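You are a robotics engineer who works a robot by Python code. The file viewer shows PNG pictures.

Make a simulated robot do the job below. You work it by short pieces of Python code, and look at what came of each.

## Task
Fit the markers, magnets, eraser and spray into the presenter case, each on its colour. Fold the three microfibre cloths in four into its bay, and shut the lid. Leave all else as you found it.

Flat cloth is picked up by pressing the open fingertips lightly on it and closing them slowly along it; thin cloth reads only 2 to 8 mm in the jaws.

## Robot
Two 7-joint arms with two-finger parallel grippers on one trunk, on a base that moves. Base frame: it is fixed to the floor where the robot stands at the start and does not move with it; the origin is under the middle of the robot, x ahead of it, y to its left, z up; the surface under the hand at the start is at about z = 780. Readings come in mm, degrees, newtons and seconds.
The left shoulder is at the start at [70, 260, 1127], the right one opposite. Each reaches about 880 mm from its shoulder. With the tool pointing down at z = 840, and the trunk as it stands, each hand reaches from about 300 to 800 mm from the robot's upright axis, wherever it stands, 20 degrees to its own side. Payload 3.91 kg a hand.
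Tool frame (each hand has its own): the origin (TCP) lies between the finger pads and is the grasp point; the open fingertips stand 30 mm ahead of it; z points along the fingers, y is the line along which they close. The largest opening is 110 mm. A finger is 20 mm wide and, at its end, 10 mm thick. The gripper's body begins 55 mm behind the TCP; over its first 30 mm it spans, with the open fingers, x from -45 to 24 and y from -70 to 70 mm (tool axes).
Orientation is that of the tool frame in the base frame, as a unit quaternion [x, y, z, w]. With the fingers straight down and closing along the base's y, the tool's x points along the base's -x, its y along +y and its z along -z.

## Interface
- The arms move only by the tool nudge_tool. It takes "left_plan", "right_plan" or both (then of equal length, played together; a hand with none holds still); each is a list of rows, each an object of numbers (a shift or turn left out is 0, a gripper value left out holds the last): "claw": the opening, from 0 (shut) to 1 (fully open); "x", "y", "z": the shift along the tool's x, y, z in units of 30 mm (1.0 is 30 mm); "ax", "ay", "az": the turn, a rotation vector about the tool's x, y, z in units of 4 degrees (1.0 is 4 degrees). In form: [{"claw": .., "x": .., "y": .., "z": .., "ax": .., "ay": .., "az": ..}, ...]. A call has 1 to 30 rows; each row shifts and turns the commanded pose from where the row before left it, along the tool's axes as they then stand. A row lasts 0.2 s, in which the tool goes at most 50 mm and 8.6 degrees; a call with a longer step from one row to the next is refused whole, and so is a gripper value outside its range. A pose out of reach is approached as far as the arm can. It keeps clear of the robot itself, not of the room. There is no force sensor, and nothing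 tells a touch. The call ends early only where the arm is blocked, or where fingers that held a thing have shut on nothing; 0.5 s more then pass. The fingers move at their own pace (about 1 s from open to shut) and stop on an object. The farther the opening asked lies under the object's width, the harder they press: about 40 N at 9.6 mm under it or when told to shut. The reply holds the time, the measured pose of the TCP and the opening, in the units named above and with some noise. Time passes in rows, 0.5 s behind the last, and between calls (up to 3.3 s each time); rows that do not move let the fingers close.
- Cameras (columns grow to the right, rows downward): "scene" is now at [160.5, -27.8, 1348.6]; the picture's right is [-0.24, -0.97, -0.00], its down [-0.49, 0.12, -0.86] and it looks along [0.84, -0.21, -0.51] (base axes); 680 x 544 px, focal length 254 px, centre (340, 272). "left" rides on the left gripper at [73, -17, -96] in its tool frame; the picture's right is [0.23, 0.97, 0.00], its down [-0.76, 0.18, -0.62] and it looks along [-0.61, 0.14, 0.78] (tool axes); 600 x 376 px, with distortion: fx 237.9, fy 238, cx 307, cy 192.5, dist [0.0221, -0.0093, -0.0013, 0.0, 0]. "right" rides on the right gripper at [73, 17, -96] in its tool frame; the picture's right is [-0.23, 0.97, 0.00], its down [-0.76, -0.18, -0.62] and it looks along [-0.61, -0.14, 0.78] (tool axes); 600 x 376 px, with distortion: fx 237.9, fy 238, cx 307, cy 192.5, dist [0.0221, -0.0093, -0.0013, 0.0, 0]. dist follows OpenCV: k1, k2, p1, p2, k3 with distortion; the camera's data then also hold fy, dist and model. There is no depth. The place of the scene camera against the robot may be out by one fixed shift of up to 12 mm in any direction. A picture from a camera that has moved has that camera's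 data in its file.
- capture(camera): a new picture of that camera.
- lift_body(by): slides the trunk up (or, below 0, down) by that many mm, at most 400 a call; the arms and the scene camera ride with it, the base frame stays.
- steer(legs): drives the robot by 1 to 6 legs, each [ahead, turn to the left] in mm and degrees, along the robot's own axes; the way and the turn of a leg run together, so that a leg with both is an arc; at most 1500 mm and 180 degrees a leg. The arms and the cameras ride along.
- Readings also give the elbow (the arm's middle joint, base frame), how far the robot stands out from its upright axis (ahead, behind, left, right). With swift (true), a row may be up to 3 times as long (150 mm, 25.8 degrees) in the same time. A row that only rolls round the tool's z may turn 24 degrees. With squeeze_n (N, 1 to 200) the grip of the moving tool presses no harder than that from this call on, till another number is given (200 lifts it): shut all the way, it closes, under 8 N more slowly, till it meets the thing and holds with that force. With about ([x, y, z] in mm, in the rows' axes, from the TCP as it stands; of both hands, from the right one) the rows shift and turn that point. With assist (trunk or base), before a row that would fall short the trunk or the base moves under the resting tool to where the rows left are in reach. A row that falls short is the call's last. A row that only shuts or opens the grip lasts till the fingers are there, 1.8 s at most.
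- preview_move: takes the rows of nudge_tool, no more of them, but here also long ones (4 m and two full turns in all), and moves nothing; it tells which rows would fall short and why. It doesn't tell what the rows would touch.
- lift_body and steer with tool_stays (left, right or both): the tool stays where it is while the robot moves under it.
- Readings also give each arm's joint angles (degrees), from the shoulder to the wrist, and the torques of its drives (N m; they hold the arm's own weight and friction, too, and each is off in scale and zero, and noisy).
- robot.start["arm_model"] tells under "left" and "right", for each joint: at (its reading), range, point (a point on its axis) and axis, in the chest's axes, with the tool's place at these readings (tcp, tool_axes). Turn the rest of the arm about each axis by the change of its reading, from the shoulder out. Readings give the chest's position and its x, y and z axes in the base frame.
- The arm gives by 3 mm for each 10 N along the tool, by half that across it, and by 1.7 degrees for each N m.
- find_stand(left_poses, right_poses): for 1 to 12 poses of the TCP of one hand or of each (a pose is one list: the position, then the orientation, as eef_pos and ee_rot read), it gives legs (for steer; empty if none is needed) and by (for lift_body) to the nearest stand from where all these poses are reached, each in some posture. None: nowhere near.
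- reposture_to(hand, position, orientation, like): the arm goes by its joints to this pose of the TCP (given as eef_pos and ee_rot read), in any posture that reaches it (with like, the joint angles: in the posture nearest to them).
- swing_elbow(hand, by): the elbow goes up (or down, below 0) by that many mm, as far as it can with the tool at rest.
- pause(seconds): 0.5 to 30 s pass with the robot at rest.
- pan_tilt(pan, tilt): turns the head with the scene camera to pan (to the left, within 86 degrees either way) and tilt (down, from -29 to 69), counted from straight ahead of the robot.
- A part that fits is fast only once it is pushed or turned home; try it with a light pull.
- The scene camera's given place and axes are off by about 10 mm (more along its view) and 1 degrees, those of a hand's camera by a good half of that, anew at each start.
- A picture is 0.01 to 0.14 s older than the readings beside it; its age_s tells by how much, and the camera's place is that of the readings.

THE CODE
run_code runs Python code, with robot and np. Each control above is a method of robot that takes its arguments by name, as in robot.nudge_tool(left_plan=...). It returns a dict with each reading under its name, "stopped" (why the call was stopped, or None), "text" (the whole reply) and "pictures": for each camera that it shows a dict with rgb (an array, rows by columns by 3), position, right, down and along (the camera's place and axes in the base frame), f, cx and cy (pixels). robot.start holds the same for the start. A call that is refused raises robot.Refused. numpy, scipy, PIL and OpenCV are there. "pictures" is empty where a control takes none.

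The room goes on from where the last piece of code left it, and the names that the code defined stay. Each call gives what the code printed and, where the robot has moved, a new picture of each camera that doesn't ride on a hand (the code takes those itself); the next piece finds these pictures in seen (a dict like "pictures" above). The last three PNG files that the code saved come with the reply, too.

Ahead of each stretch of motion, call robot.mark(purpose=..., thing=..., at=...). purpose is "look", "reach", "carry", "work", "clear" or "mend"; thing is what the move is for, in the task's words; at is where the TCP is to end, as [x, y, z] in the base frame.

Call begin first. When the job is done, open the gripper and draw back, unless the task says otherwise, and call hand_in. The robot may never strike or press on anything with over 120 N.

Request:
begin()

```text
The code runs in /workdir/runs/start0.
clock: 0.0
left_eef_pos: [456.6, 27.7, 1233.4]
left_ee_rot: [0.0, 1.0, 0.0, 0.0]
left_opening: 110.0
left_joint angles: [161.9, -6.2, -140.1, 87.1, -25.0, 73.6, -164.3]
left_joint torques: [13.55, 5.7, 0.63, -6.02, 0.11, 0.01, 0.01]
left_elbow: [209.0, 199.0, 1475.0]
right_eef_pos: [459.3, -435.9, 1190.3]
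right_ee_rot: [0.001, 1.0, -0.001, 0.0]
right_opening: 110.0
right_joint angles: [-20.4, 146.6, 27.8, 90.3, -83.5, 51.4, 118.4]
right_joint torques: [16.9, 12.71, 4.3, -4.14, -0.14, 0.05, 0.06]
right_elbow: [208.0, -456.0, 1421.0]
trunk travel left (down, up): [-637.0, 303.0]
robot x, y, heading: [-1.4, -1.1, 0.1]
stands out: [510.0, 280.0, 320.0, 540.0]
chest position: [0.2, -0.2, 1126.8]
chest axes: [[1.0, 0.0, -0.0001], [0.0, 1.0, 0.0002], [0.0001, -0.0002, 1.0]]
head pan, tilt: [-14.0, 30.4]
at 0 s; pictures: scene
```

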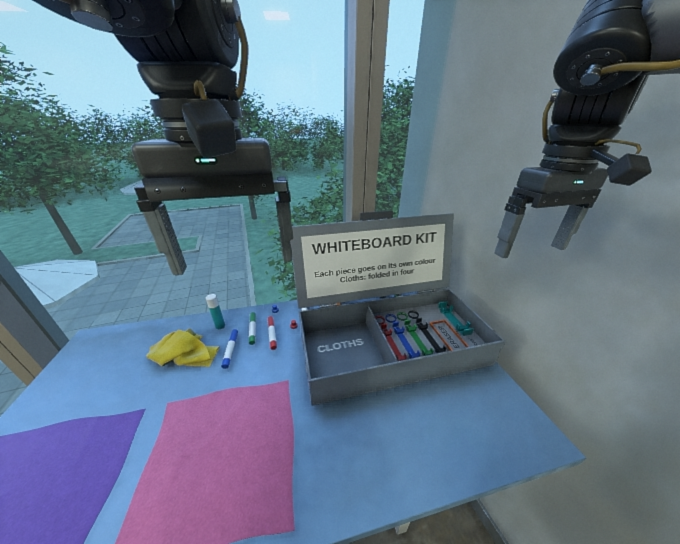

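```python
import os, json
from PIL import Image
print(os.getcwd())
print({k:(v if k not in('pictures','text') else '...') for k,v in robot.start.items()})
for c in ['scene','left','right']:
    r=robot.capture(camera=c)
    p=r['pictures'][c]
    print(c,{k:v for k,v in p.items() if k!='rgb'}, p['rgb'].shape)
    im=Image.fromarray(p['rgb'])
    im=im.resize((im.width*2,im.height*2),Image.LANCZOS)
    im.save(f'c_{c}.png')
print(r['text'])
```

```text
/workdir/runs/start0
{'stopped': None, 'text': '...', 'clock': 0.0, 'left_eef_pos': [456.6, 27.7, 1233.4], 'left_ee_rot': [0.0, 1.0, 0.0, 0.0], 'left_opening': 110.0, 'left_joint angles': [161.9, -6.2, -140.1, 87.1, -25.0, 73.6, -164.3], 'left_joint torques': [13.55, 5.7, 0.63, -6.02, 0.11, 0.01, 0.01], 'left_elbow': [209.0, 199.0, 1475.0], 'right_eef_pos': [459.3, -435.9, 1190.3], 'right_ee_rot': [0.001, 1.0, -0.001, 0.0], 'right_opening': 110.0, 'right_joint angles': [-20.4, 146.6, 27.8, 90.3, -83.5, 51.4, 118.4], 'right_joint torques': [16.9, 12.71, 4.3, -4.14, -0.14, 0.05, 0.06], 'right_elbow': [208.0, -456.0, 1421.0], 'trunk travel left (down, up)': [-637.0, 303.0], 'robot x, y, heading': [-1.4, -1.1, 0.1], 'stands out': [510.0, 280.0, 320.0, 540.0], 'chest position': [0.2, -0.2, 1126.8], 'chest axes': [[1.0, 0.0, -0.0001], [0.0, 1.0, 0.0002], [0.0001, -0.0002, 1.0]], 'head pan, tilt': [-14.0, 30.4], 'pictures': '...', 'arm_model': {'left': {'at': [161.94, -6.24, -140.15, 87.1, -25.01, 73.59, -164.32], 'range': [[-66.0, 170.0], [-23.0, 147.0], [-147.0, 147.0], [2.0, 144.0], [-84.0, 84.0], [-115.0, 115.0], [-172.0, 172.0]], 'point': [[69.8, 188.0, 0.0], [69.8, 260.4, 0.0], [104.8, 248.0, 107.3], [208.4, 199.5, 348.3], [384.6, 48.2, 318.7], [456.2, 28.1, 296.8], [456.2, 28.1, 241.8]], 'axis': [[0.0, -1.0, 0.0002], [-0.9508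, 0.0001, 0.3099], [-0.308, 0.1086, -0.9452], [0.6352, 0.7631, -0.1194], [-0.2718, 0.0761, -0.9594], [0.2699, 0.9629, 0.0], [-0.0003, 0.0001, 1.0]], 'slides': [False, False, False, False, False, False, False], 'tcp': [456.2, 28.1, 106.8], 'tool_axes': [[-1.0, -0.0004, -0.0003], [-0.0004, 1.0, -0.0001], [0.0003, -0.0001, -1.0]]}, 'right': {'at': [-20.36, 146.63, 27.83, 90.31, -83.49, 51.44, 118.39], 'range': [[-66.0, 170.0], [-23.0, 147.0], [-147.0, 147.0], [2.0, 144.0], [-84.0, 84.0], [-115.0, 115.0], [-172.0, 172.0]], 'point': [[69.8, -187.6, 0.1], [69.8, -259.9, 0.1], [102.8, -322.4, 89.0], [208.2, -456.0, 294.4], [430.2, -381.8, 302.1], [458.9, -435.2, 253.9], [458.9, -435.3, 198.9]], 'axis': [[0.0, -1.0, 0.0002], [-0.9376, 0.0001, 0.3478], [0.2905, -0.5499, 0.7831], [-0.2685, 0.7387, 0.6183], [0.2954, -0.5478, 0.7827], [0.8805, 0.474, -0.0005], [0.0001, -0.0013, -1.0]], 'slides': [False, False, False, False, False, False, False], 'tcp': [458.9, -435.5, 63.9], 'tool_axes': [[-1.0, 0.0016, -0.0001], [0.0016, 1.0, -0.0013], [0.0001, -0.0013, -1.0]]}}}
scene {'position': array([ 160.5,  -27.8, 1348.6]), 'right': array([-2.422e-01, -9.702e-01, -1.000e-04]), 'down': array([-0.4913,  0.1228, -0.8623]), 'along': array([ 0.8366, -0.2088, -0.5064]), 'f': 253.7, 'cx': 340.0, 'cy': 272.0, 'age_s': 0.024} (544, 680, 3)
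left {'position': array([ 383.5,   10. , 1329.6]), 'right': array([-2.278e-01,  9.737e-01,  5.000e-04]), 'down': array([0.7616, 0.1778, 0.6232]), 'along': array([ 0.6067,  0.1424, -0.782 ]), 'f': 237.9, 'cx': 307.0, 'cy': 192.5, 'fy': 238.0, 'dist': array([ 0.0221, -0.0093, -0.0013,  0.    ,  0.    ]), 'model': 'radial', 'age_s': 0.047} (376, 600, 3)
right {'position': array([ 386.7, -419.5, 1286.9]), 'right': array([ 2.286e-01,  9.736e-01, -5.000e-04]), 'down': array([ 0.7614, -0.1785,  0.6232]), 'along': array([ 0.6066, -0.1428, -0.782 ]), 'f': 237.9, 'cx': 307.0, 'cy': 192.5, 'fy': 238.0, 'dist': array([ 0.0221, -0.0093, -0.0013,  0.    ,  0.    ]), 'model': 'radial', 'age_s': 0.036} (376, 600, 3)
taken
at 0 s; pictures: c_scene.png, c_left.png, c_right.png
```

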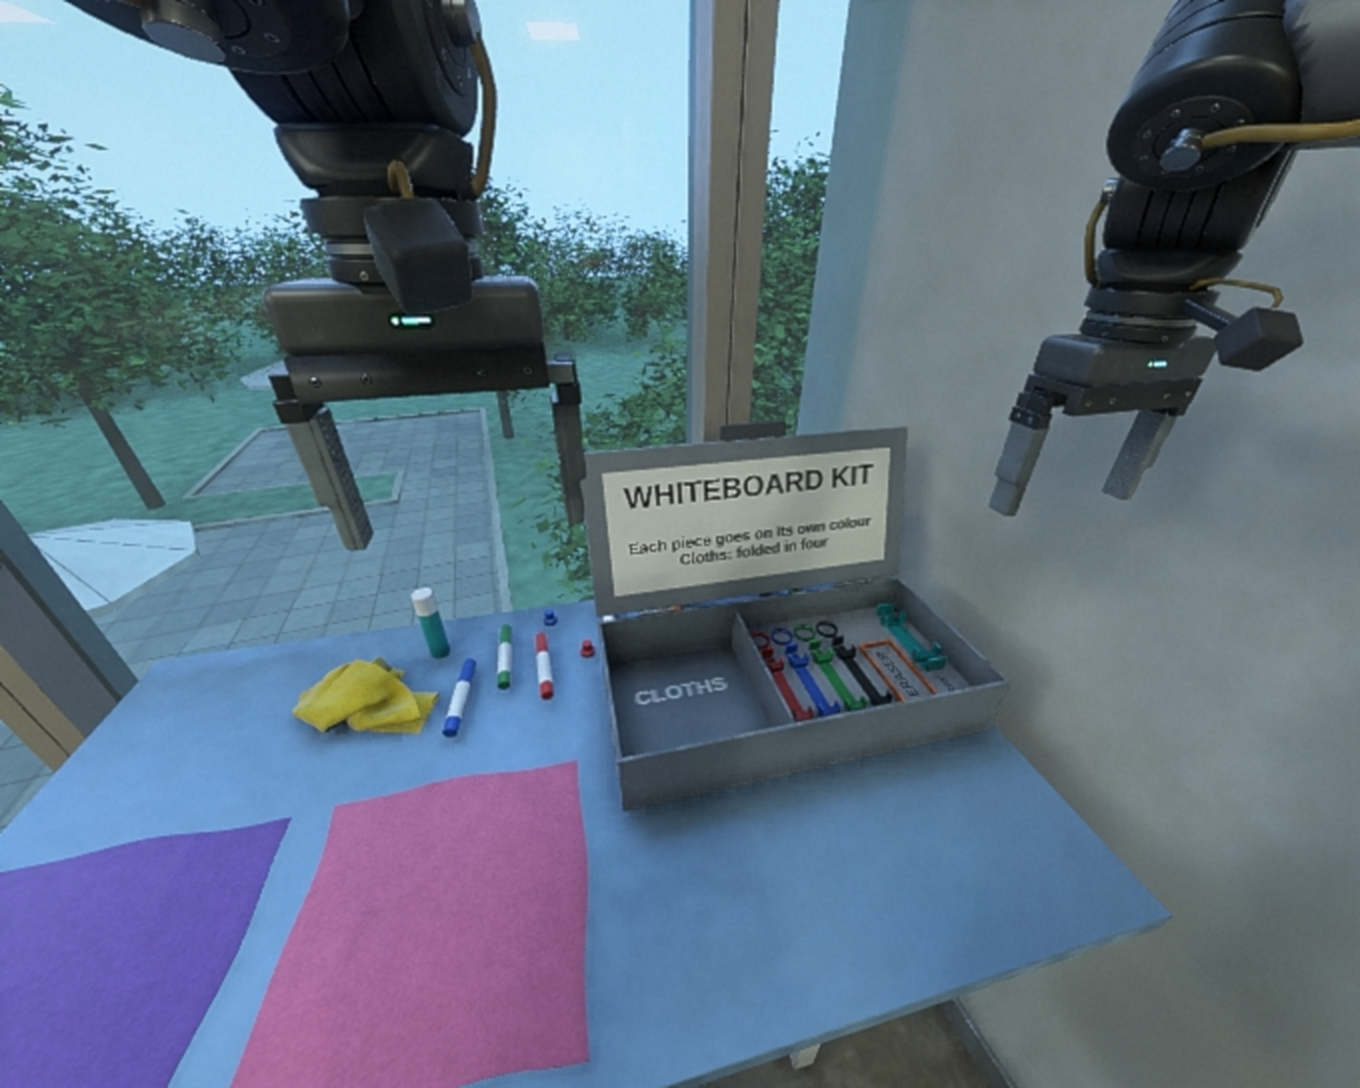

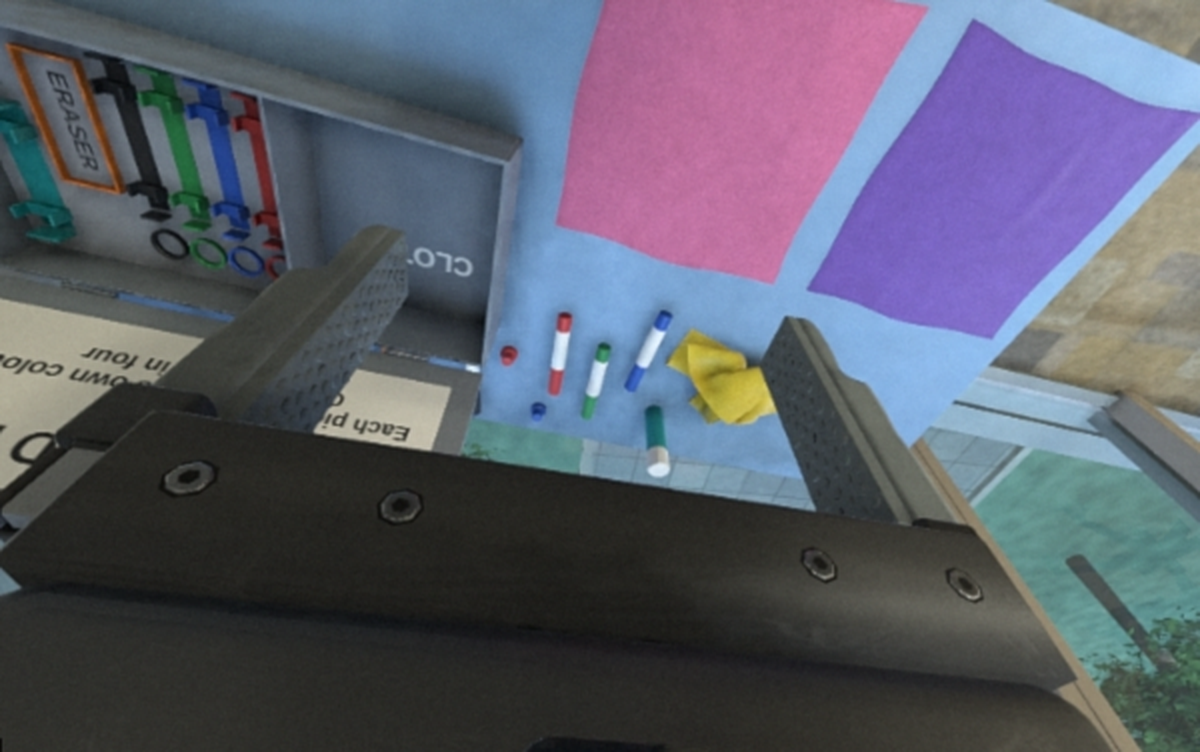

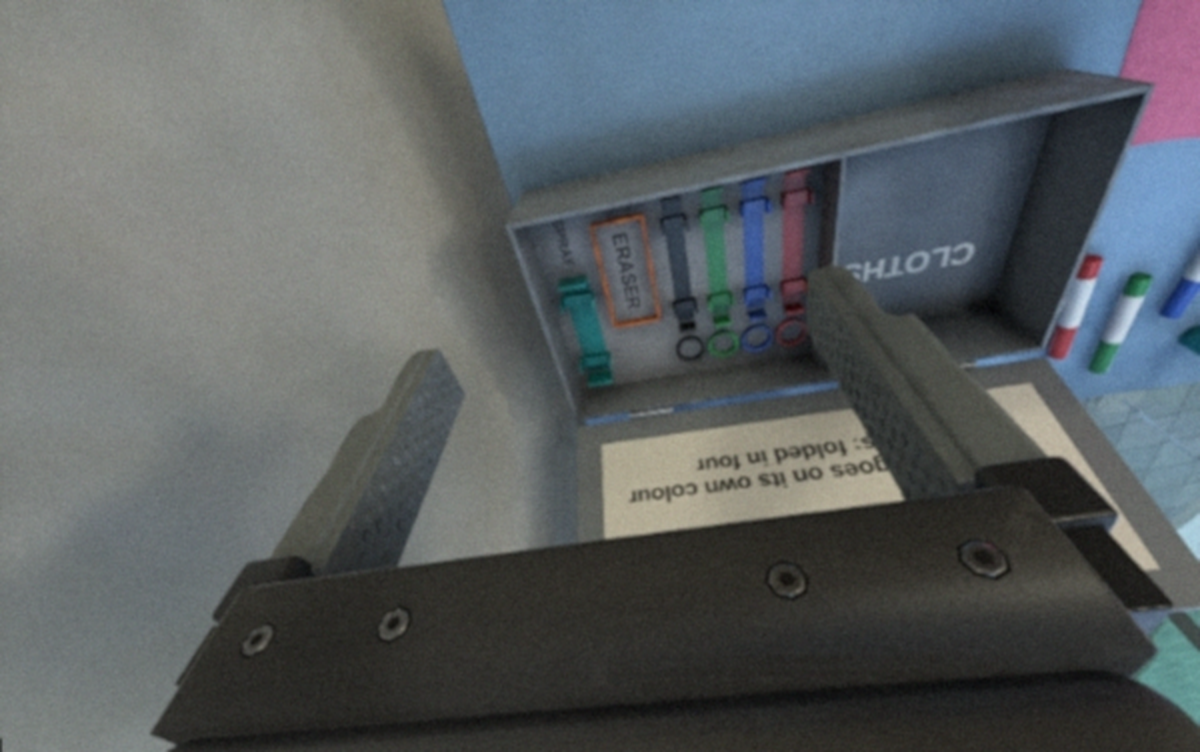

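```python
import cv2
from scipy.spatial.transform import Rotation as Rot
def cap(c):
    return robot.capture(camera=c)['pictures'][c]
def ray(p,u,v):
    if 'dist' in p:
        K=np.array([[p['f'],0,p['cx']],[0,p['fy'],p['cy']],[0,0,1.]])
        xy=cv2.undistortPoints(np.array([[[u,v]]],float),K,np.array(p['dist'],float))[0,0]
    else:
        xy=np.array([(u-p['cx'])/p['f'],(v-p['cy'])/p['f']])
    d=xy[0]*np.array(p['right'])+xy[1]*np.array(p['down'])+np.array(p['along'])
    return np.array(p['position'],float),d/np.linalg.norm(d)
def onz(p,u,v,z):
    o,d=ray(p,u,v); return o+d*(z-o[2])/d[2]
def proj(p,P):
    P=np.atleast_2d(np.array(P,float))-np.array(p['position'])
    R=np.array([p['right'],p['down'],p['along']])
    c=P@R.T
    x=c[:,0]/c[:,2]; y=c[:,1]/c[:,2]
    if 'dist' in p:
        k1,k2,p1,p2,k3=p['dist']; r2=x*x+y*y
        s=1+k1*r2+k2*r2**2+k3*r2**3
        x,y=x*s+2*p1*x*y+p2*(r2+2*x*x), y*s+p1*(r2+2*y*y)+2*p2*x*y
        return np.c_[p['f']*x+p['cx'],p['fy']*y+p['cy']]
    return np.c_[p['f']*x+p['cx'],p['f']*y+p['cy']]
def tri(*obs):
    A=np.zeros((3,3));b=np.zeros(3);rs=[]
    for p,u,v in obs:
        o,d=ray(p,u,v);M=np.eye(3)-np.outer(d,d);A+=M;b+=M@o;rs.append((o,M))
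    X=np.linalg.solve(A,b)
    return X.round(1),[round(float(np.linalg.norm(M@(X-o))),1) for o,M in rs]
def avg(c,n=6):
    ps=[cap(c) for _ in range(n)]
    p=dict(ps[0]); p['rgb']=np.mean([q['rgb'].astype(float) for q in ps],0).round().astype(np.uint8)
    for k in('position','right','down','along'): p[k]=np.mean([q[k] for q in ps],0)
    return p
def crop(p,box,s,name,grid=10,gain=1.0):
    x0,y0,x1,y1=box
    a=p['rgb'][y0:y1,x0:x1]
    a=cv2.resize(a,None,fx=s,fy=s,interpolation=cv2.INTER_CUBIC)
    a=np.clip(a.astype(float)*gain,0,255).astype(np.uint8).copy()
    if grid:
        for x in range((x0+grid-1)//grid*grid,x1,grid):
            X=int((x-x0+.5)*s); cv2.line(a,(X,0),(X,8),(255,255,0),1)
            if x%(2*grid)==0: cv2.putText(a,str(x),(X-12,20),0,.4,(255,255,0),1)
        for y in range((y0+grid-1)//grid*grid,y1,grid):
            Y=int((y-y0+.5)*s); cv2.line(a,(0,Y),(8,Y),(255,255,0),1)
            if y%(2*grid)==0: cv2.putText(a,str(y),(10,Y+4),0,.4,(255,255,0),1)
    Image.fromarray(a).save(name)
def ortho(p,z,xr,yr,s,name,gain=1.0,step=50):
    # top view: up = +x, left = +y ; s px per mm
    xs=np.arange(xr[1],xr[0],-1/s); ys=np.arange(yr[1],yr[0],-1/s)
    Y,X=np.meshgrid(ys,xs)
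    P=np.c_[X.ravel(),Y.ravel(),np.full(X.size,z)]
    uv=proj(p,P)
    dep=(P-np.array(p['position']))@np.array(p['along'])
    rr=np.linalg.norm(P-np.array(p['position']),axis=1)
    uv[dep<0.45*rr]=-100
    uv=uv.reshape(*X.shape,2).astype(np.float32)
    a=cv2.remap(p['rgb'],uv[...,0],uv[...,1],cv2.INTER_CUBIC)
    a=np.clip(a.astype(float)*gain,0,255).astype(np.uint8)
    raw=a.copy()
    if step:
        b=a.copy()
        for x in range(int(np.ceil(xr[0]/step)*step),int(xr[1]),step):
            r=int(round((xr[1]-x)*s)); cv2.line(b,(0,r),(a.shape[1],r),(255,255,255),1)
        for y in range(int(np.ceil(yr[0]/step)*step),int(yr[1]),step):
            c=int(round((yr[1]-y)*s)); cv2.line(b,(c,0),(c,a.shape[0]),(255,255,255),1)
        a=cv2.addWeighted(a,.75,b,.25,0)
        for x in range(int(np.ceil(xr[0]/step)*step),int(xr[1]),step):
            r=int(round((xr[1]-x)*s)); cv2.putText(a,str(x),(2,r-2),0,.4,(255,255,0),1)
        for y in range(int(np.ceil(yr[0]/step)*step),int(yr[1]),step):
            c=int(round((yr[1]-y)*s)); cv2.putText(a,str(y),(c+2,12),0,.4,(255,255,0),1)
    if name: Image.fromarray(a).save(name)
    return raw
S0=avg('scene');L0=avg('left');R0=avg('right')
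crop(S0,(280,270,520,420),6,'a.png',gain=1.3)
crop(S0,(130,280,320,390),7,'b.png',gain=1.1)
ortho(S0,780,(250,1050),(-650,650),1,'c.png')
```

```text
at 0 s; pictures: a.png, b.png, c.png
```

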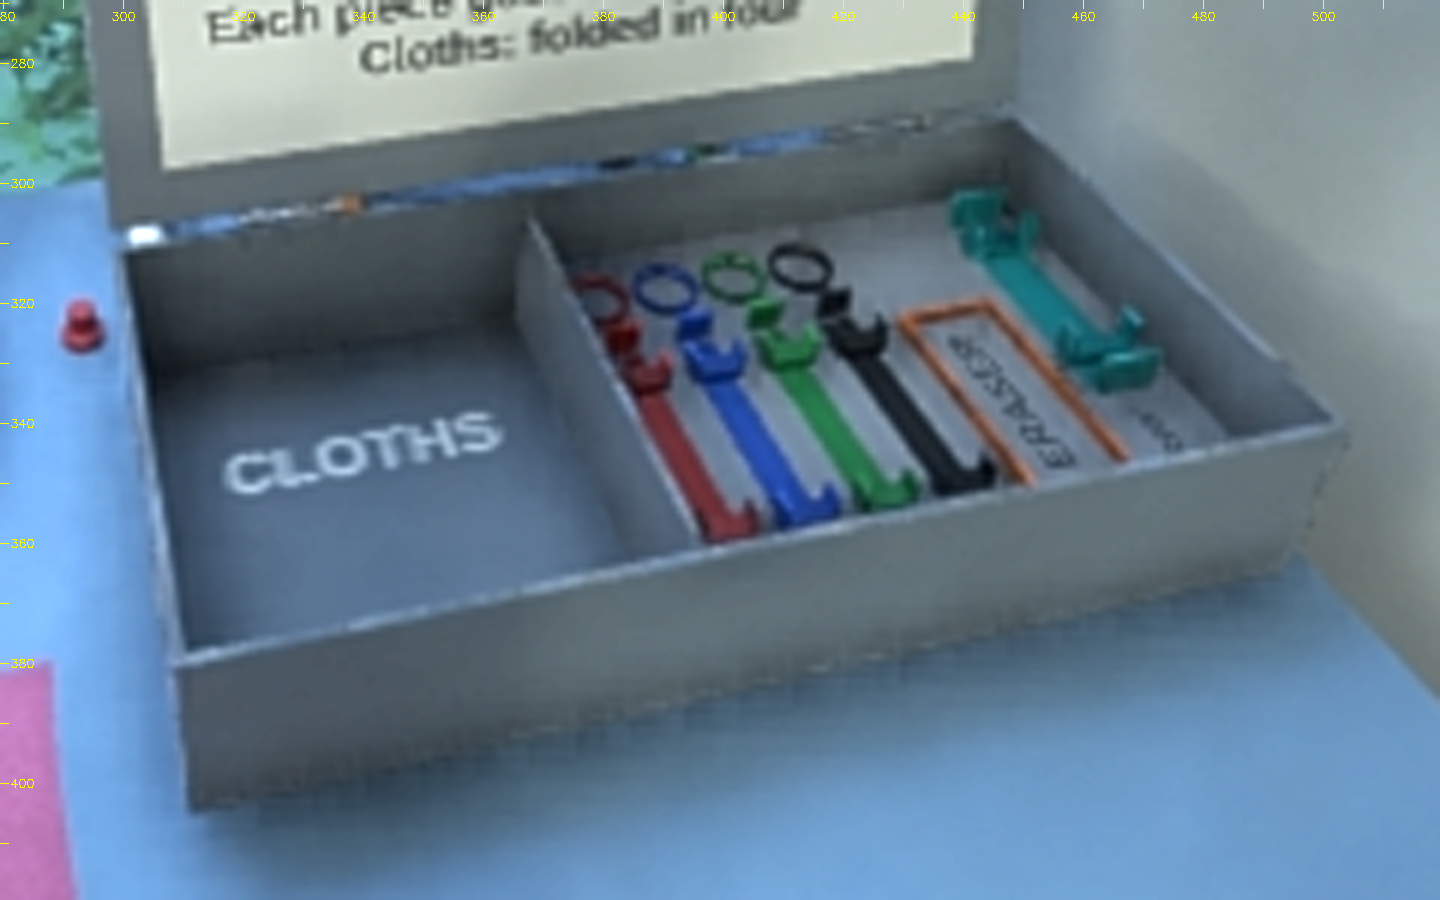

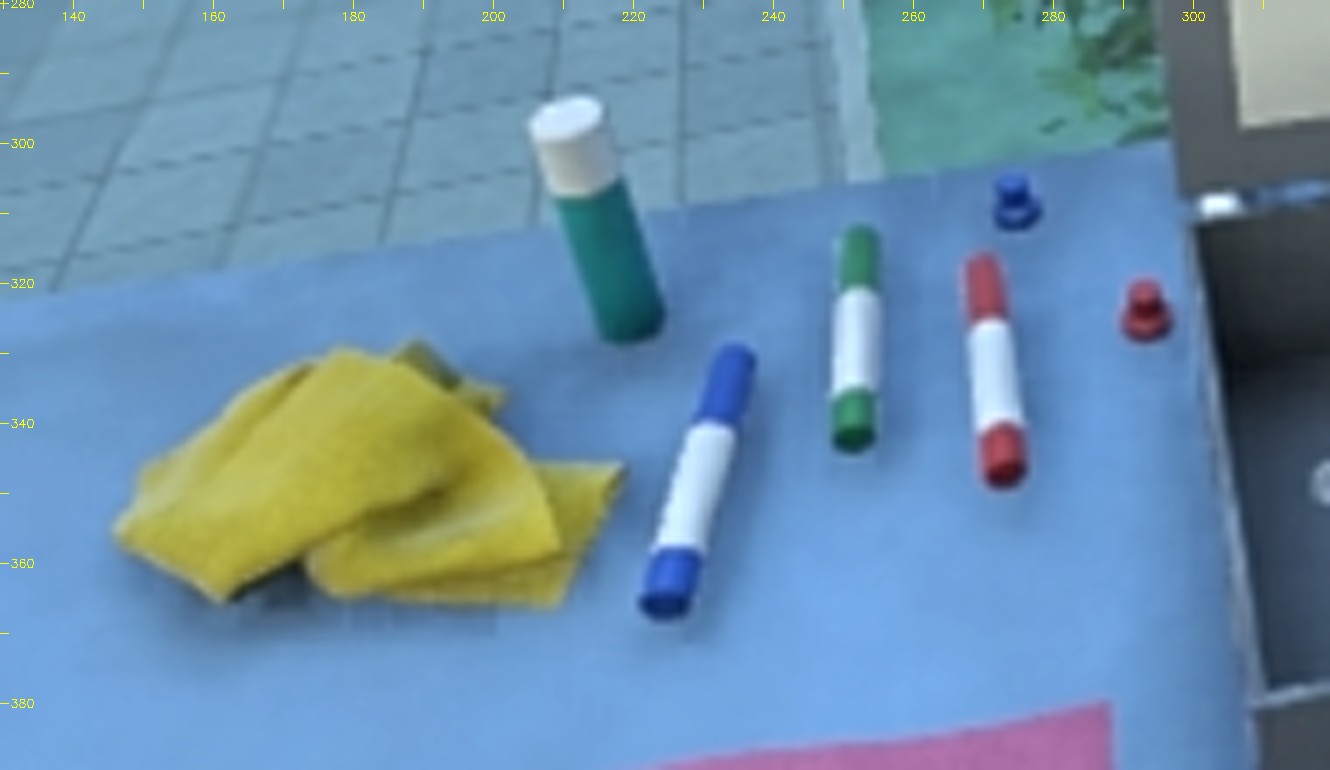

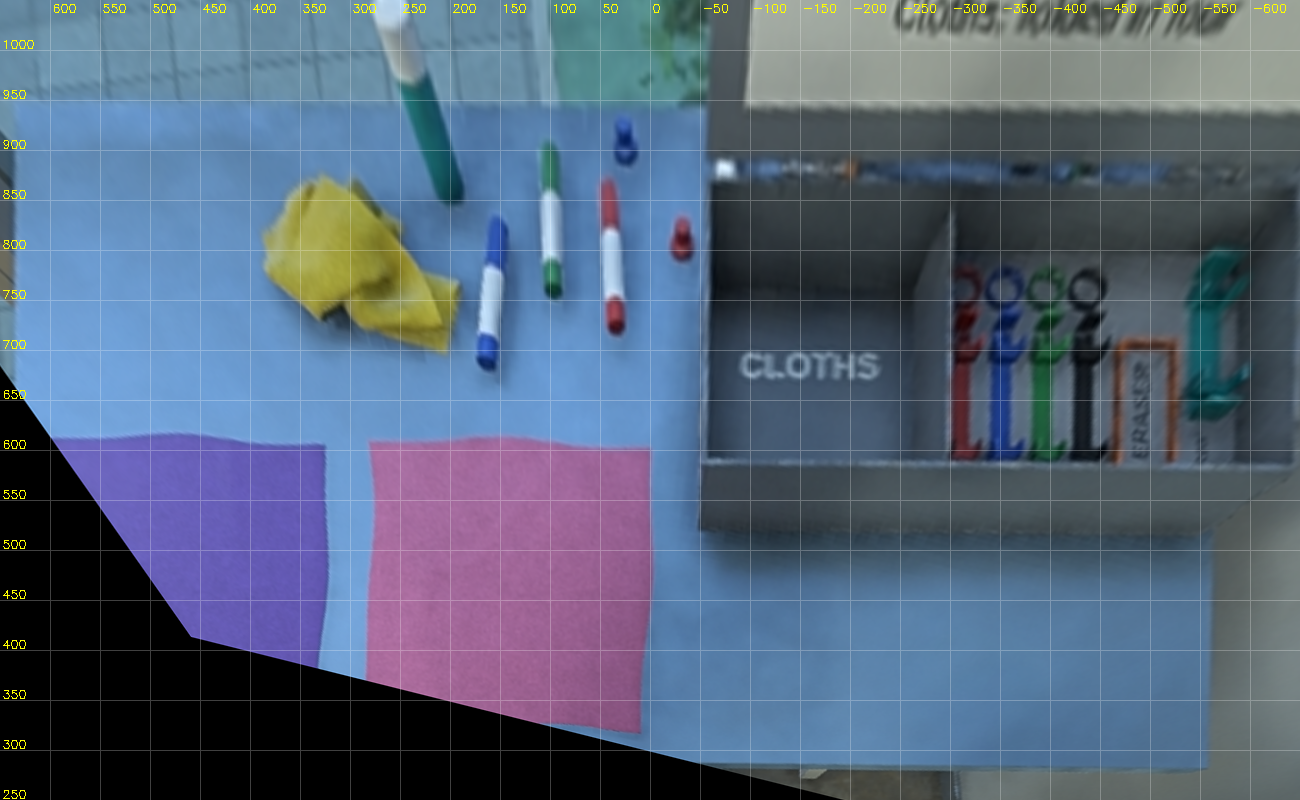

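```python
crop(L0,(0,0,300,240),5,'a.png',gain=1.4)
crop(R0,(240,20,600,320),4,'b.png',gain=1.5)
ortho(L0,780,(200,1050),(-650,700),1,'c.png',gain=1.2)
```

```text
at 0 s; pictures: a.png, b.png, c.png
```

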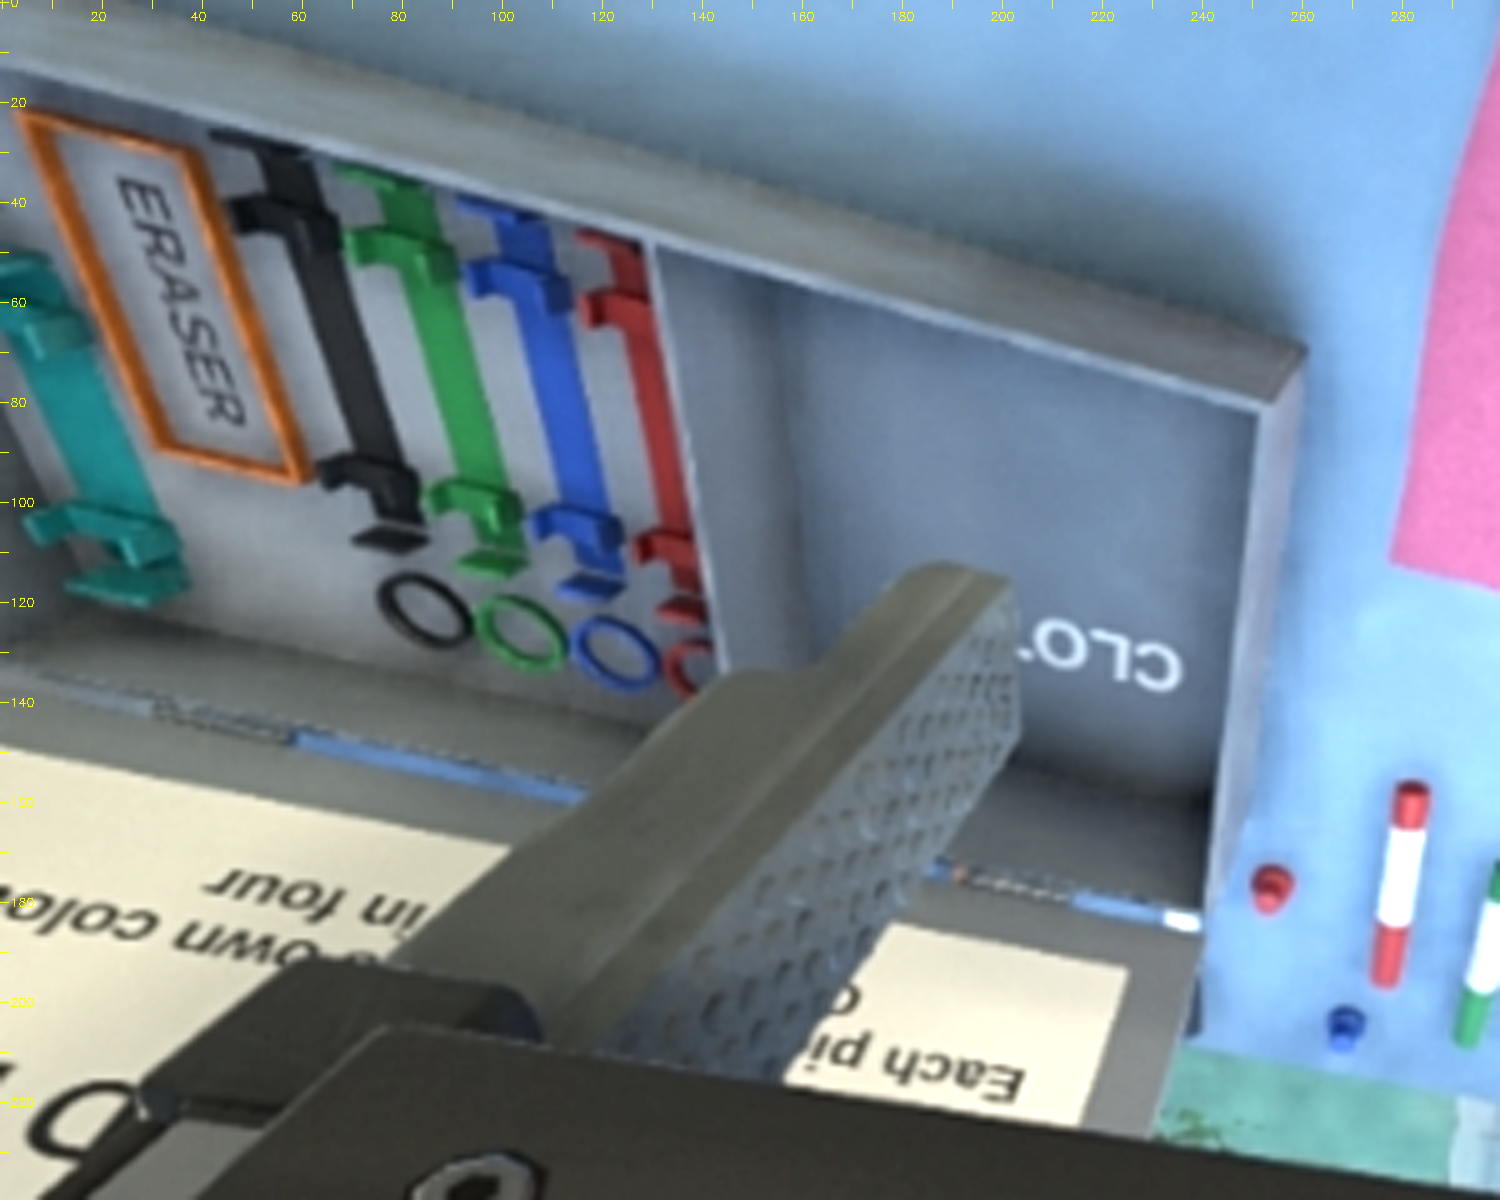

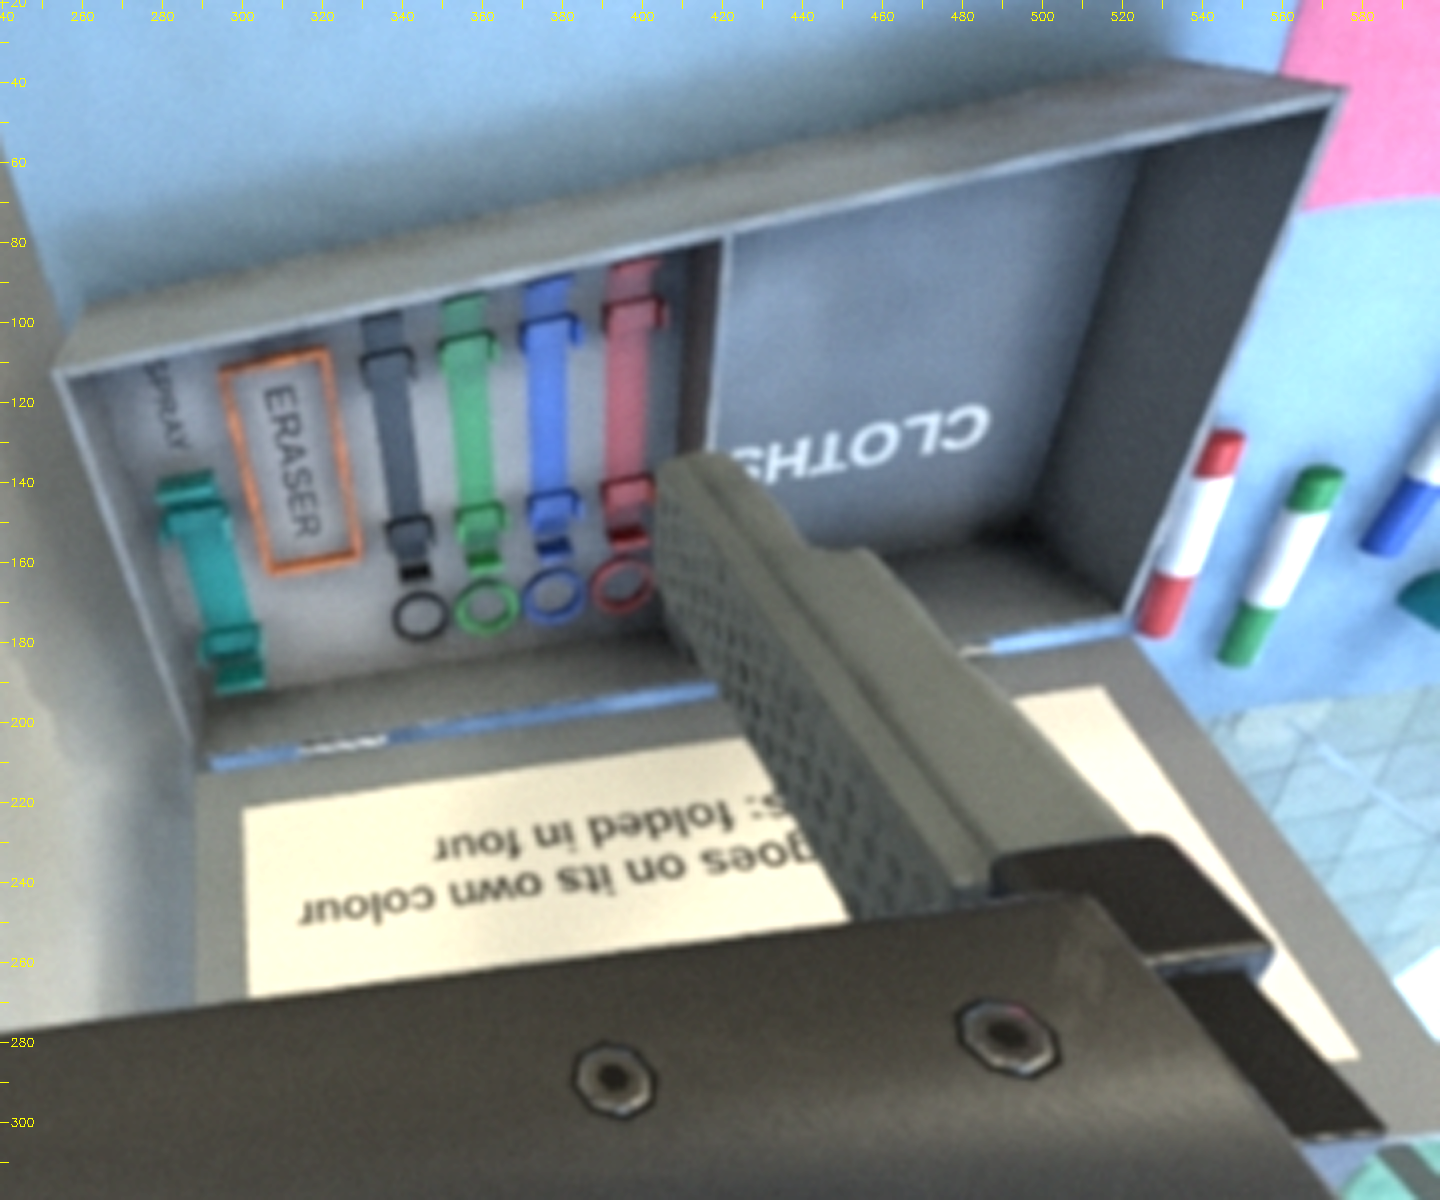

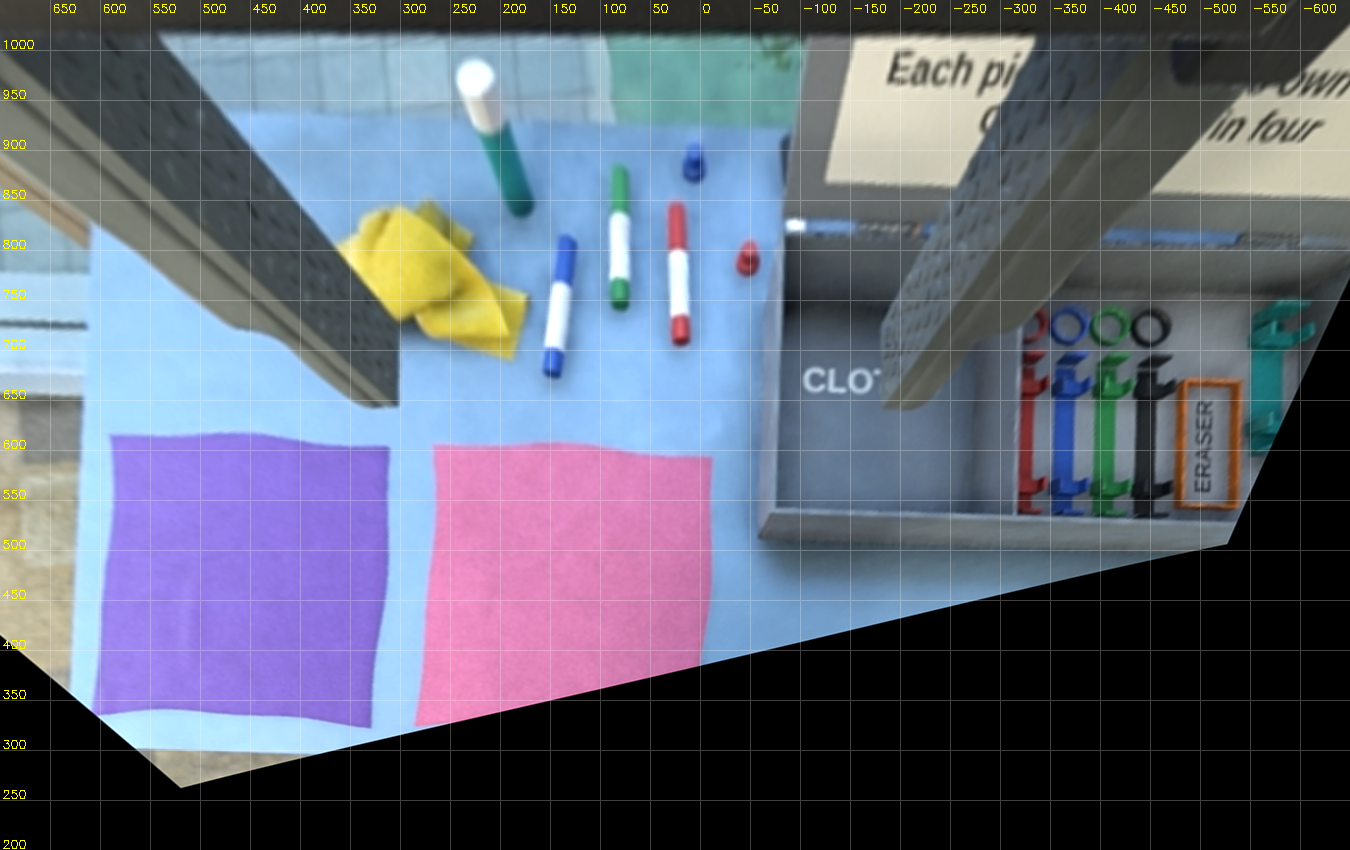

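```python
crop(S0,(280,200,470,320),7,'a.png',gain=1.2)
crop(L0,(230,130,420,250),7,'b.png',gain=1.2)
```

```text
at 0 s; pictures: a.png, b.png
```

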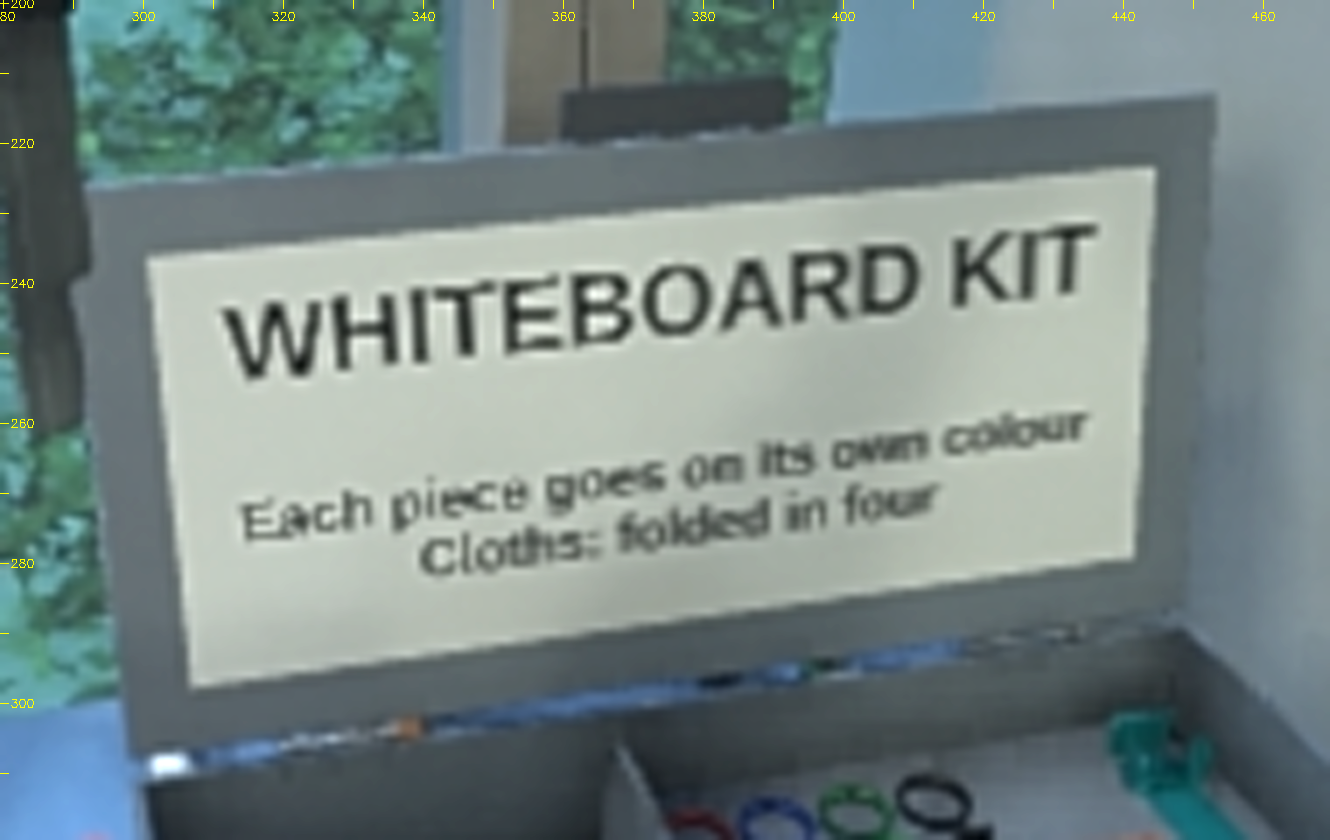

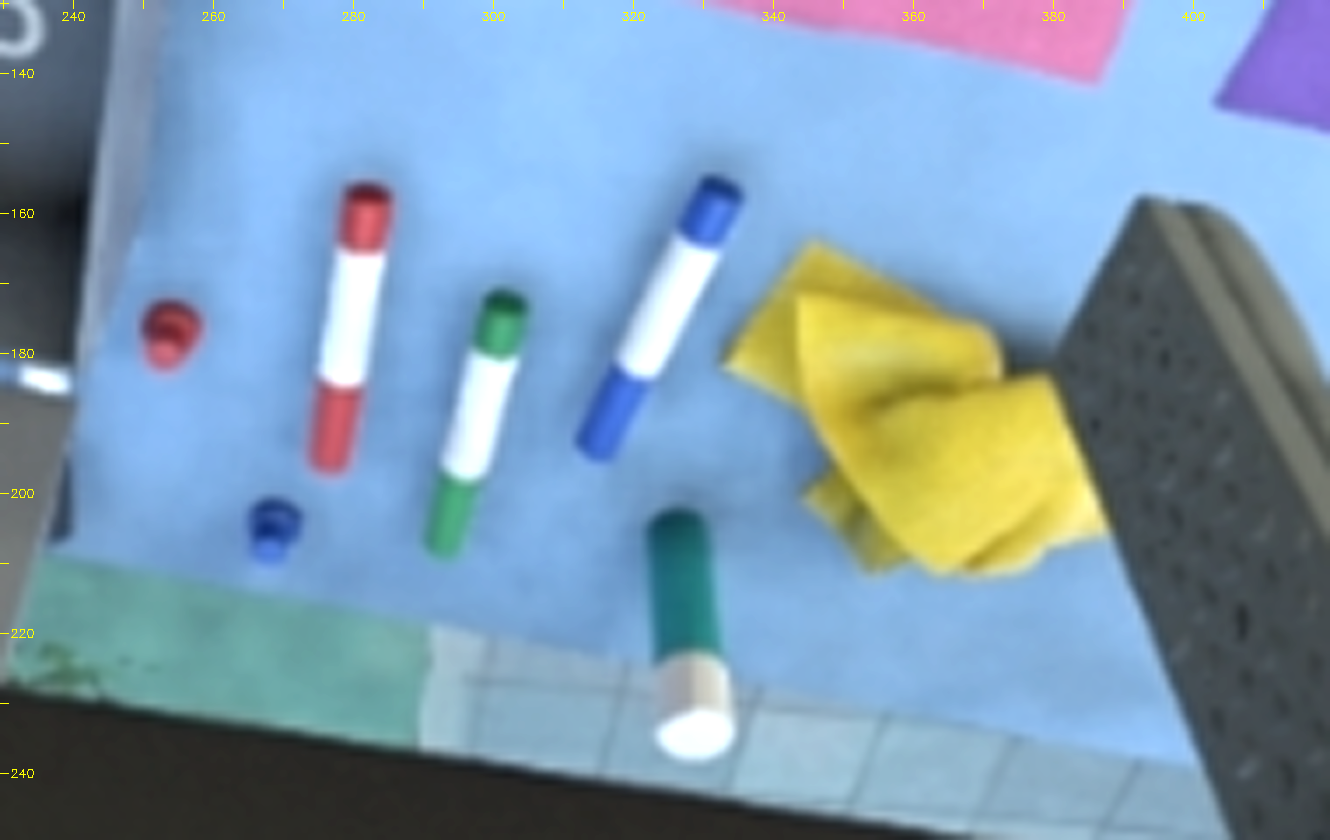

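```python
from scipy.optimize import least_squares
def corr(p,c):
    # c: 3 shift (camera axes, mm), 3 rotvec (camera axes, deg)
    R=np.array([p['right'],p['down'],p['along']]).T
    U,_,Vt=np.linalg.svd(R);R=U@Vt
    q=dict(p); q['position']=np.array(p['position'])+R@c[:3]
    R2=R@Rot.from_rotvec(np.radians(c[3:6])).as_matrix()
    q['right'],q['down'],q['along']=R2.T
    return q
VIEWS={'S0':(S0,'scene'),'L0':(L0,'left'),'R0':(R0,'right')}
OBS={
'FLt':{'S0':(308.5,379.5),'L0':(252,81.5),'R0':(575.5,42)},
'FLb':{'S0':(311,404.5),'L0':(261,69.5),'R0':(533,34.5)},
'FRt':{'S0':(503.5,340),'R0':(253.5,112)},
'FRb':{'S0':(495,363),'R0':(261,95.5)},
'DFt':{'S0':(397,360),'L0':(129.5,48),'R0':(421,78.5)},
'BLt':{'S0':(300,311.5),'L0':(240.5,182),'R0':(521,174)},
'BRt':{'S0':(448.5,289),'R0':(289,208)},
'ringK':{'S0':(412.8,314),'L0':(84.5,121.5),'R0':(344.5,173.3)},
'ringG':{'S0':(401.8,315.5),'L0':(103.5,126),'R0':(361,171)},
'ringB':{'S0':(390.5,317.5),'L0':(122.5,130),'R0':(378,168.3)},
'erBL':{'S0':(429.7,322.3),'L0':(60.5,95),'R0':(328.5,158)},
'erBR':{'S0':(444.3,319.8),'L0':(31.5,89),'R0':(306.5,162)},
'erFL':{'L0':(38.5,30),'R0':(320.5,107.5)},
'erFR':{'L0':(4,22),'R0':(294.5,112)},
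'pinkBR':{'S0':(288.2,380),'L0':(278,112),'R0':(565,73)},
'pinkBL':{'S0':(167,403),'L0':(386.5,142)},
'purpBR':{'S0':(145,409),'L0':(403,144.5)},
'labBL':{'S0':(306.5,297.7),'L0':(225,193.3),'R0':(515,191)},
'labBR':{'S0':(441.5,279),'R0':(300,221.5)},
'labTL':{'S0':(300.3,236.3),'R0':(579,283.5)},
'redM':{'S0':(271.5,332.5),'L0':(279.8,175),'R0':(538,151)},
'grnM':{'S0':(251.8,328),'L0':(298.3,189.2),'R0':(560.3,159.3)},
'sprTop':{'S0':(210.5,296.3),'L0':(329,234.3)},
'magB':{'S0':(274.3,306),'L0':(267.8,208.3)},
'magR':{'S0':(293,321),'L0':(253,180)},
}
ZFIX={'FLb':'t','FRb':'t','pinkBR':'c','pinkBL':'c','purpBR':'c'}
CAL={'scene':np.zeros(6),'left':np.zeros(6),'right':np.zeros(6)}
def bundle(show=True,zt_sig=4):
    names=list(OBS)
    X0=[tri(*[(corr(VIEWS[v][0],CAL[VIEWS[v][1]]),*uv) for v,uv in OBS[n].items()])[0] for n in names]
    x0=np.r_[CAL['scene'],CAL['left'],CAL['right'],780,np.ravel(X0)]
    def res(x,det=False):
        C={'scene':x[0:6],'left':x[6:12],'right':x[12:18]};zt=x[18];X=x[19:].reshape(-1,3)
        V={v:corr(p,C[c]) for v,(p,c) in VIEWS.items()}
        r=[];D={}
        for n,P in zip(names,X):
            for v,uv in OBS[n].items():
                e=proj(V[v],P)[0]-uv; r+=list(e/0.5); D[n,v]=e
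            if n in ZFIX: r.append((P[2]-zt-(2 if ZFIX[n]=='c' else 0))/1.0)
        r+=list(C['scene']/[8,8,12,.7,.7,.7])+list(C['left']/[3.5,3.5,5,.45,.45,.45])+list(C['right']/[3.5,3.5,5,.45,.45,.45])+[(zt-780)/zt_sig]
        return D if det else np.array(r)
    s=least_squares(res,x0,loss='soft_l1',f_scale=2)
    x=s.x
    CAL['scene'],CAL['left'],CAL['right']=x[0:6],x[6:12],x[12:18]
    D=res(x,True);P=dict(zip(names,x[19:].reshape(-1,3)))
    print({k:v.round(2).tolist() for k,v in CAL.items()},'zt',x[18].round(1))
    if show:
        for n in names: print(n,P[n].round(1),{v:D[n,v].round(1).tolist() for v in OBS[n]})
    return P
PT=bundle()
```

```text
{'scene': [5.32, -5.19, 3.6, -0.87, 0.31, 0.65], 'left': [0.91, 2.21, 1.12, -0.3, 0.6, -0.42], 'right': [-0.72, -3.25, 0.65, 0.16, -0.75, -0.24]} zt 780.7
FLt [520.5 -54.5 867.2] {'S0': [0.7, -0.3], 'L0': [0.6, -0.1], 'R0': [0.0, 0.1]}
FLb [519.4 -53.1 778.8] {'S0': [0.3, -0.8], 'L0': [-0.4, 0.1], 'R0': [0.5, -0.3]}
FRt [ 509.3 -553.6  862. ] {'S0': [0.1, 0.1], 'R0': [0.1, 0.1]}
FRb [ 504.6 -552.2  780.7] {'S0': [-0.2, -0.1], 'R0': [-0.2, -0.1]}
DFt [ 523.3 -265.   854.9] {'S0': [0.3, 1.5], 'L0': [-0.4, 0.6], 'R0': [0.3, 0.1]}
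BLt [755.8 -61.4 865.6] {'S0': [-0.6, -0.4], 'L0': [-0.3, 0.2], 'R0': [-0.2, -0.7]}
BRt [ 746.4 -556.9  860.2] {'S0': [-0.0, -0.1], 'R0': [-0.0, -0.0]}
ringK [ 709.1 -412.8  814.8] {'S0': [0.1, -0.1], 'L0': [0.1, -0.2], 'R0': [0.0, 0.2]}
ringG [ 710.  -374.6  816.2] {'S0': [0.1, -0.0], 'L0': [0.0, -0.1], 'R0': [0.0, 0.1]}
ringB [ 710.3 -336.   816.6] {'S0': [0.0, -0.1], 'L0': [-0.0, 0.2], 'R0': [-0.0, -0.2]}
erBL [ 658.6 -442.   816. ] {'S0': [0.1, 0.3], 'L0': [-0.1, 0.2], 'R0': [0.1, -0.0]}
erBR [ 657.6 -492.6  817.1] {'S0': [0.3, -0.3], 'L0': [0.2, -0.3], 'R0': [0.1, 0.3]}
erFL [ 542.8 -437.3  817. ] {'L0': [-0.1, 0.5], 'R0': [-0.1, -0.6]}
erFR [ 540.9 -488.7  819.7] {'L0': [0.1, -0.4], 'R0': [0.1, 0.5]}
pinkBR [593.6  -1.1 786.3] {'S0': [-2.2, -0.2], 'L0': [1.0, -0.6], 'R0': [-10.7, -0.1]}
pinkBL [606.7 274.6 782.5] {'S0': [-0.1, -0.3], 'L0': [0.0, -0.3]}
purpBR [603.4 318.8 782.5] {'S0': [0.1, -0.3], 'L0': [0.2, -0.2]}
labBL [770.6 -87.9 898.5] {'S0': [0.3, 0.0], 'L0': [0.1, 0.1], 'R0': [0.0, -0.0]}
labBR [ 762.3 -532.6  895. ] {'S0': [-0.1, -0.3], 'R0': [-0.1, -0.2]}
labTL [ 818.5  -90.2 1073.1] {'S0': [0.0, 0.2], 'R0': [0.0, 0.1]}
redM [772.   30.1 782. ] {'S0': [0.1, 1.2], 'L0': [-0.3, 0.3], 'R0': [0.2, 0.3]}
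grnM [811.   91.  779.2] {'S0': [-0.1, 1.4], 'L0': [-0.5, 0.2], 'R0': [0.2, 0.4]}
sprTop [842.6 186.1 905.5] {'S0': [-0.2, 0.0], 'L0': [-0.2, -0.0]}
magB [892.7  15.7 794.2] {'S0': [0.0, -0.0], 'L0': [0.0, -0.0]}
magR [793.  -38.9 799.1] {'S0': [-0.2, 0.1], 'L0': [-0.2, 0.0]}
at 0 s; pictures: none, as the robot has not moved
```

```python
del OBS['pinkBR']['R0']
robot.mark(purpose='look',thing='table, cloths and case')
r=robot.pan_tilt(pan=0,tilt=58)
print(r['text'])
S1=avg('scene')
print({k:v for k,v in S1.items() if k!='rgb'})
crop(S1,(0,0,680,544),2,'a.png',grid=20,gain=1.2)
ortho(corr(S1,CAL['scene']),780,(150,1050),(-750,750),1,'b.png')
```

```text
clock: 1.3
left_eef_pos: [456.6, 27.7, 1233.4]
left_ee_rot: [0.0, 1.0, 0.0, 0.0]
left_opening: 110.0
left_joint angles: [161.9, -6.2, -140.1, 87.1, -25.0, 73.6, -164.3]
left_joint torques: [13.6, 6.49, 0.87, -6.42, 0.15, 0.01, 0.03]
left_elbow: [209.0, 199.0, 1475.0]
right_eef_pos: [459.3, -435.9, 1190.3]
right_ee_rot: [0.001, 1.0, -0.001, 0.0]
right_opening: 110.0
right_joint angles: [-20.4, 146.6, 27.8, 90.3, -83.5, 51.4, 118.4]
right_joint torques: [16.82, 12.86, 4.03, -4.16, -0.23, 0.06, -0.02]
right_elbow: [208.0, -456.0, 1421.0]
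trunk travel left (down, up): [-637.0, 303.0]
robot x, y, heading: [-1.4, -1.1, 0.1]
stands out: [510.0, 280.0, 320.0, 540.0]
chest position: [0.2, -0.2, 1126.8]
chest axes: [[1.0, 0.0, -0.0002], [0.0, 1.0, 0.0002], [0.0002, -0.0002, 1.0]]
head pan, tilt: [0.0, 58.0]
{'position': array([ 1.3340e+02, -2.0000e-01,  1.3002e+03]), 'right': array([-4.e-04, -1.e+00, -2.e-04]), 'down': array([-8.483e-01,  4.000e-04, -5.295e-01]), 'along': array([ 5.295e-01, -1.000e-04, -8.483e-01]), 'f': 253.7, 'cx': 340.0, 'cy': 272.0, 'age_s': 0.044}
at 1 s; pictures: scene, a.png, b.png
```

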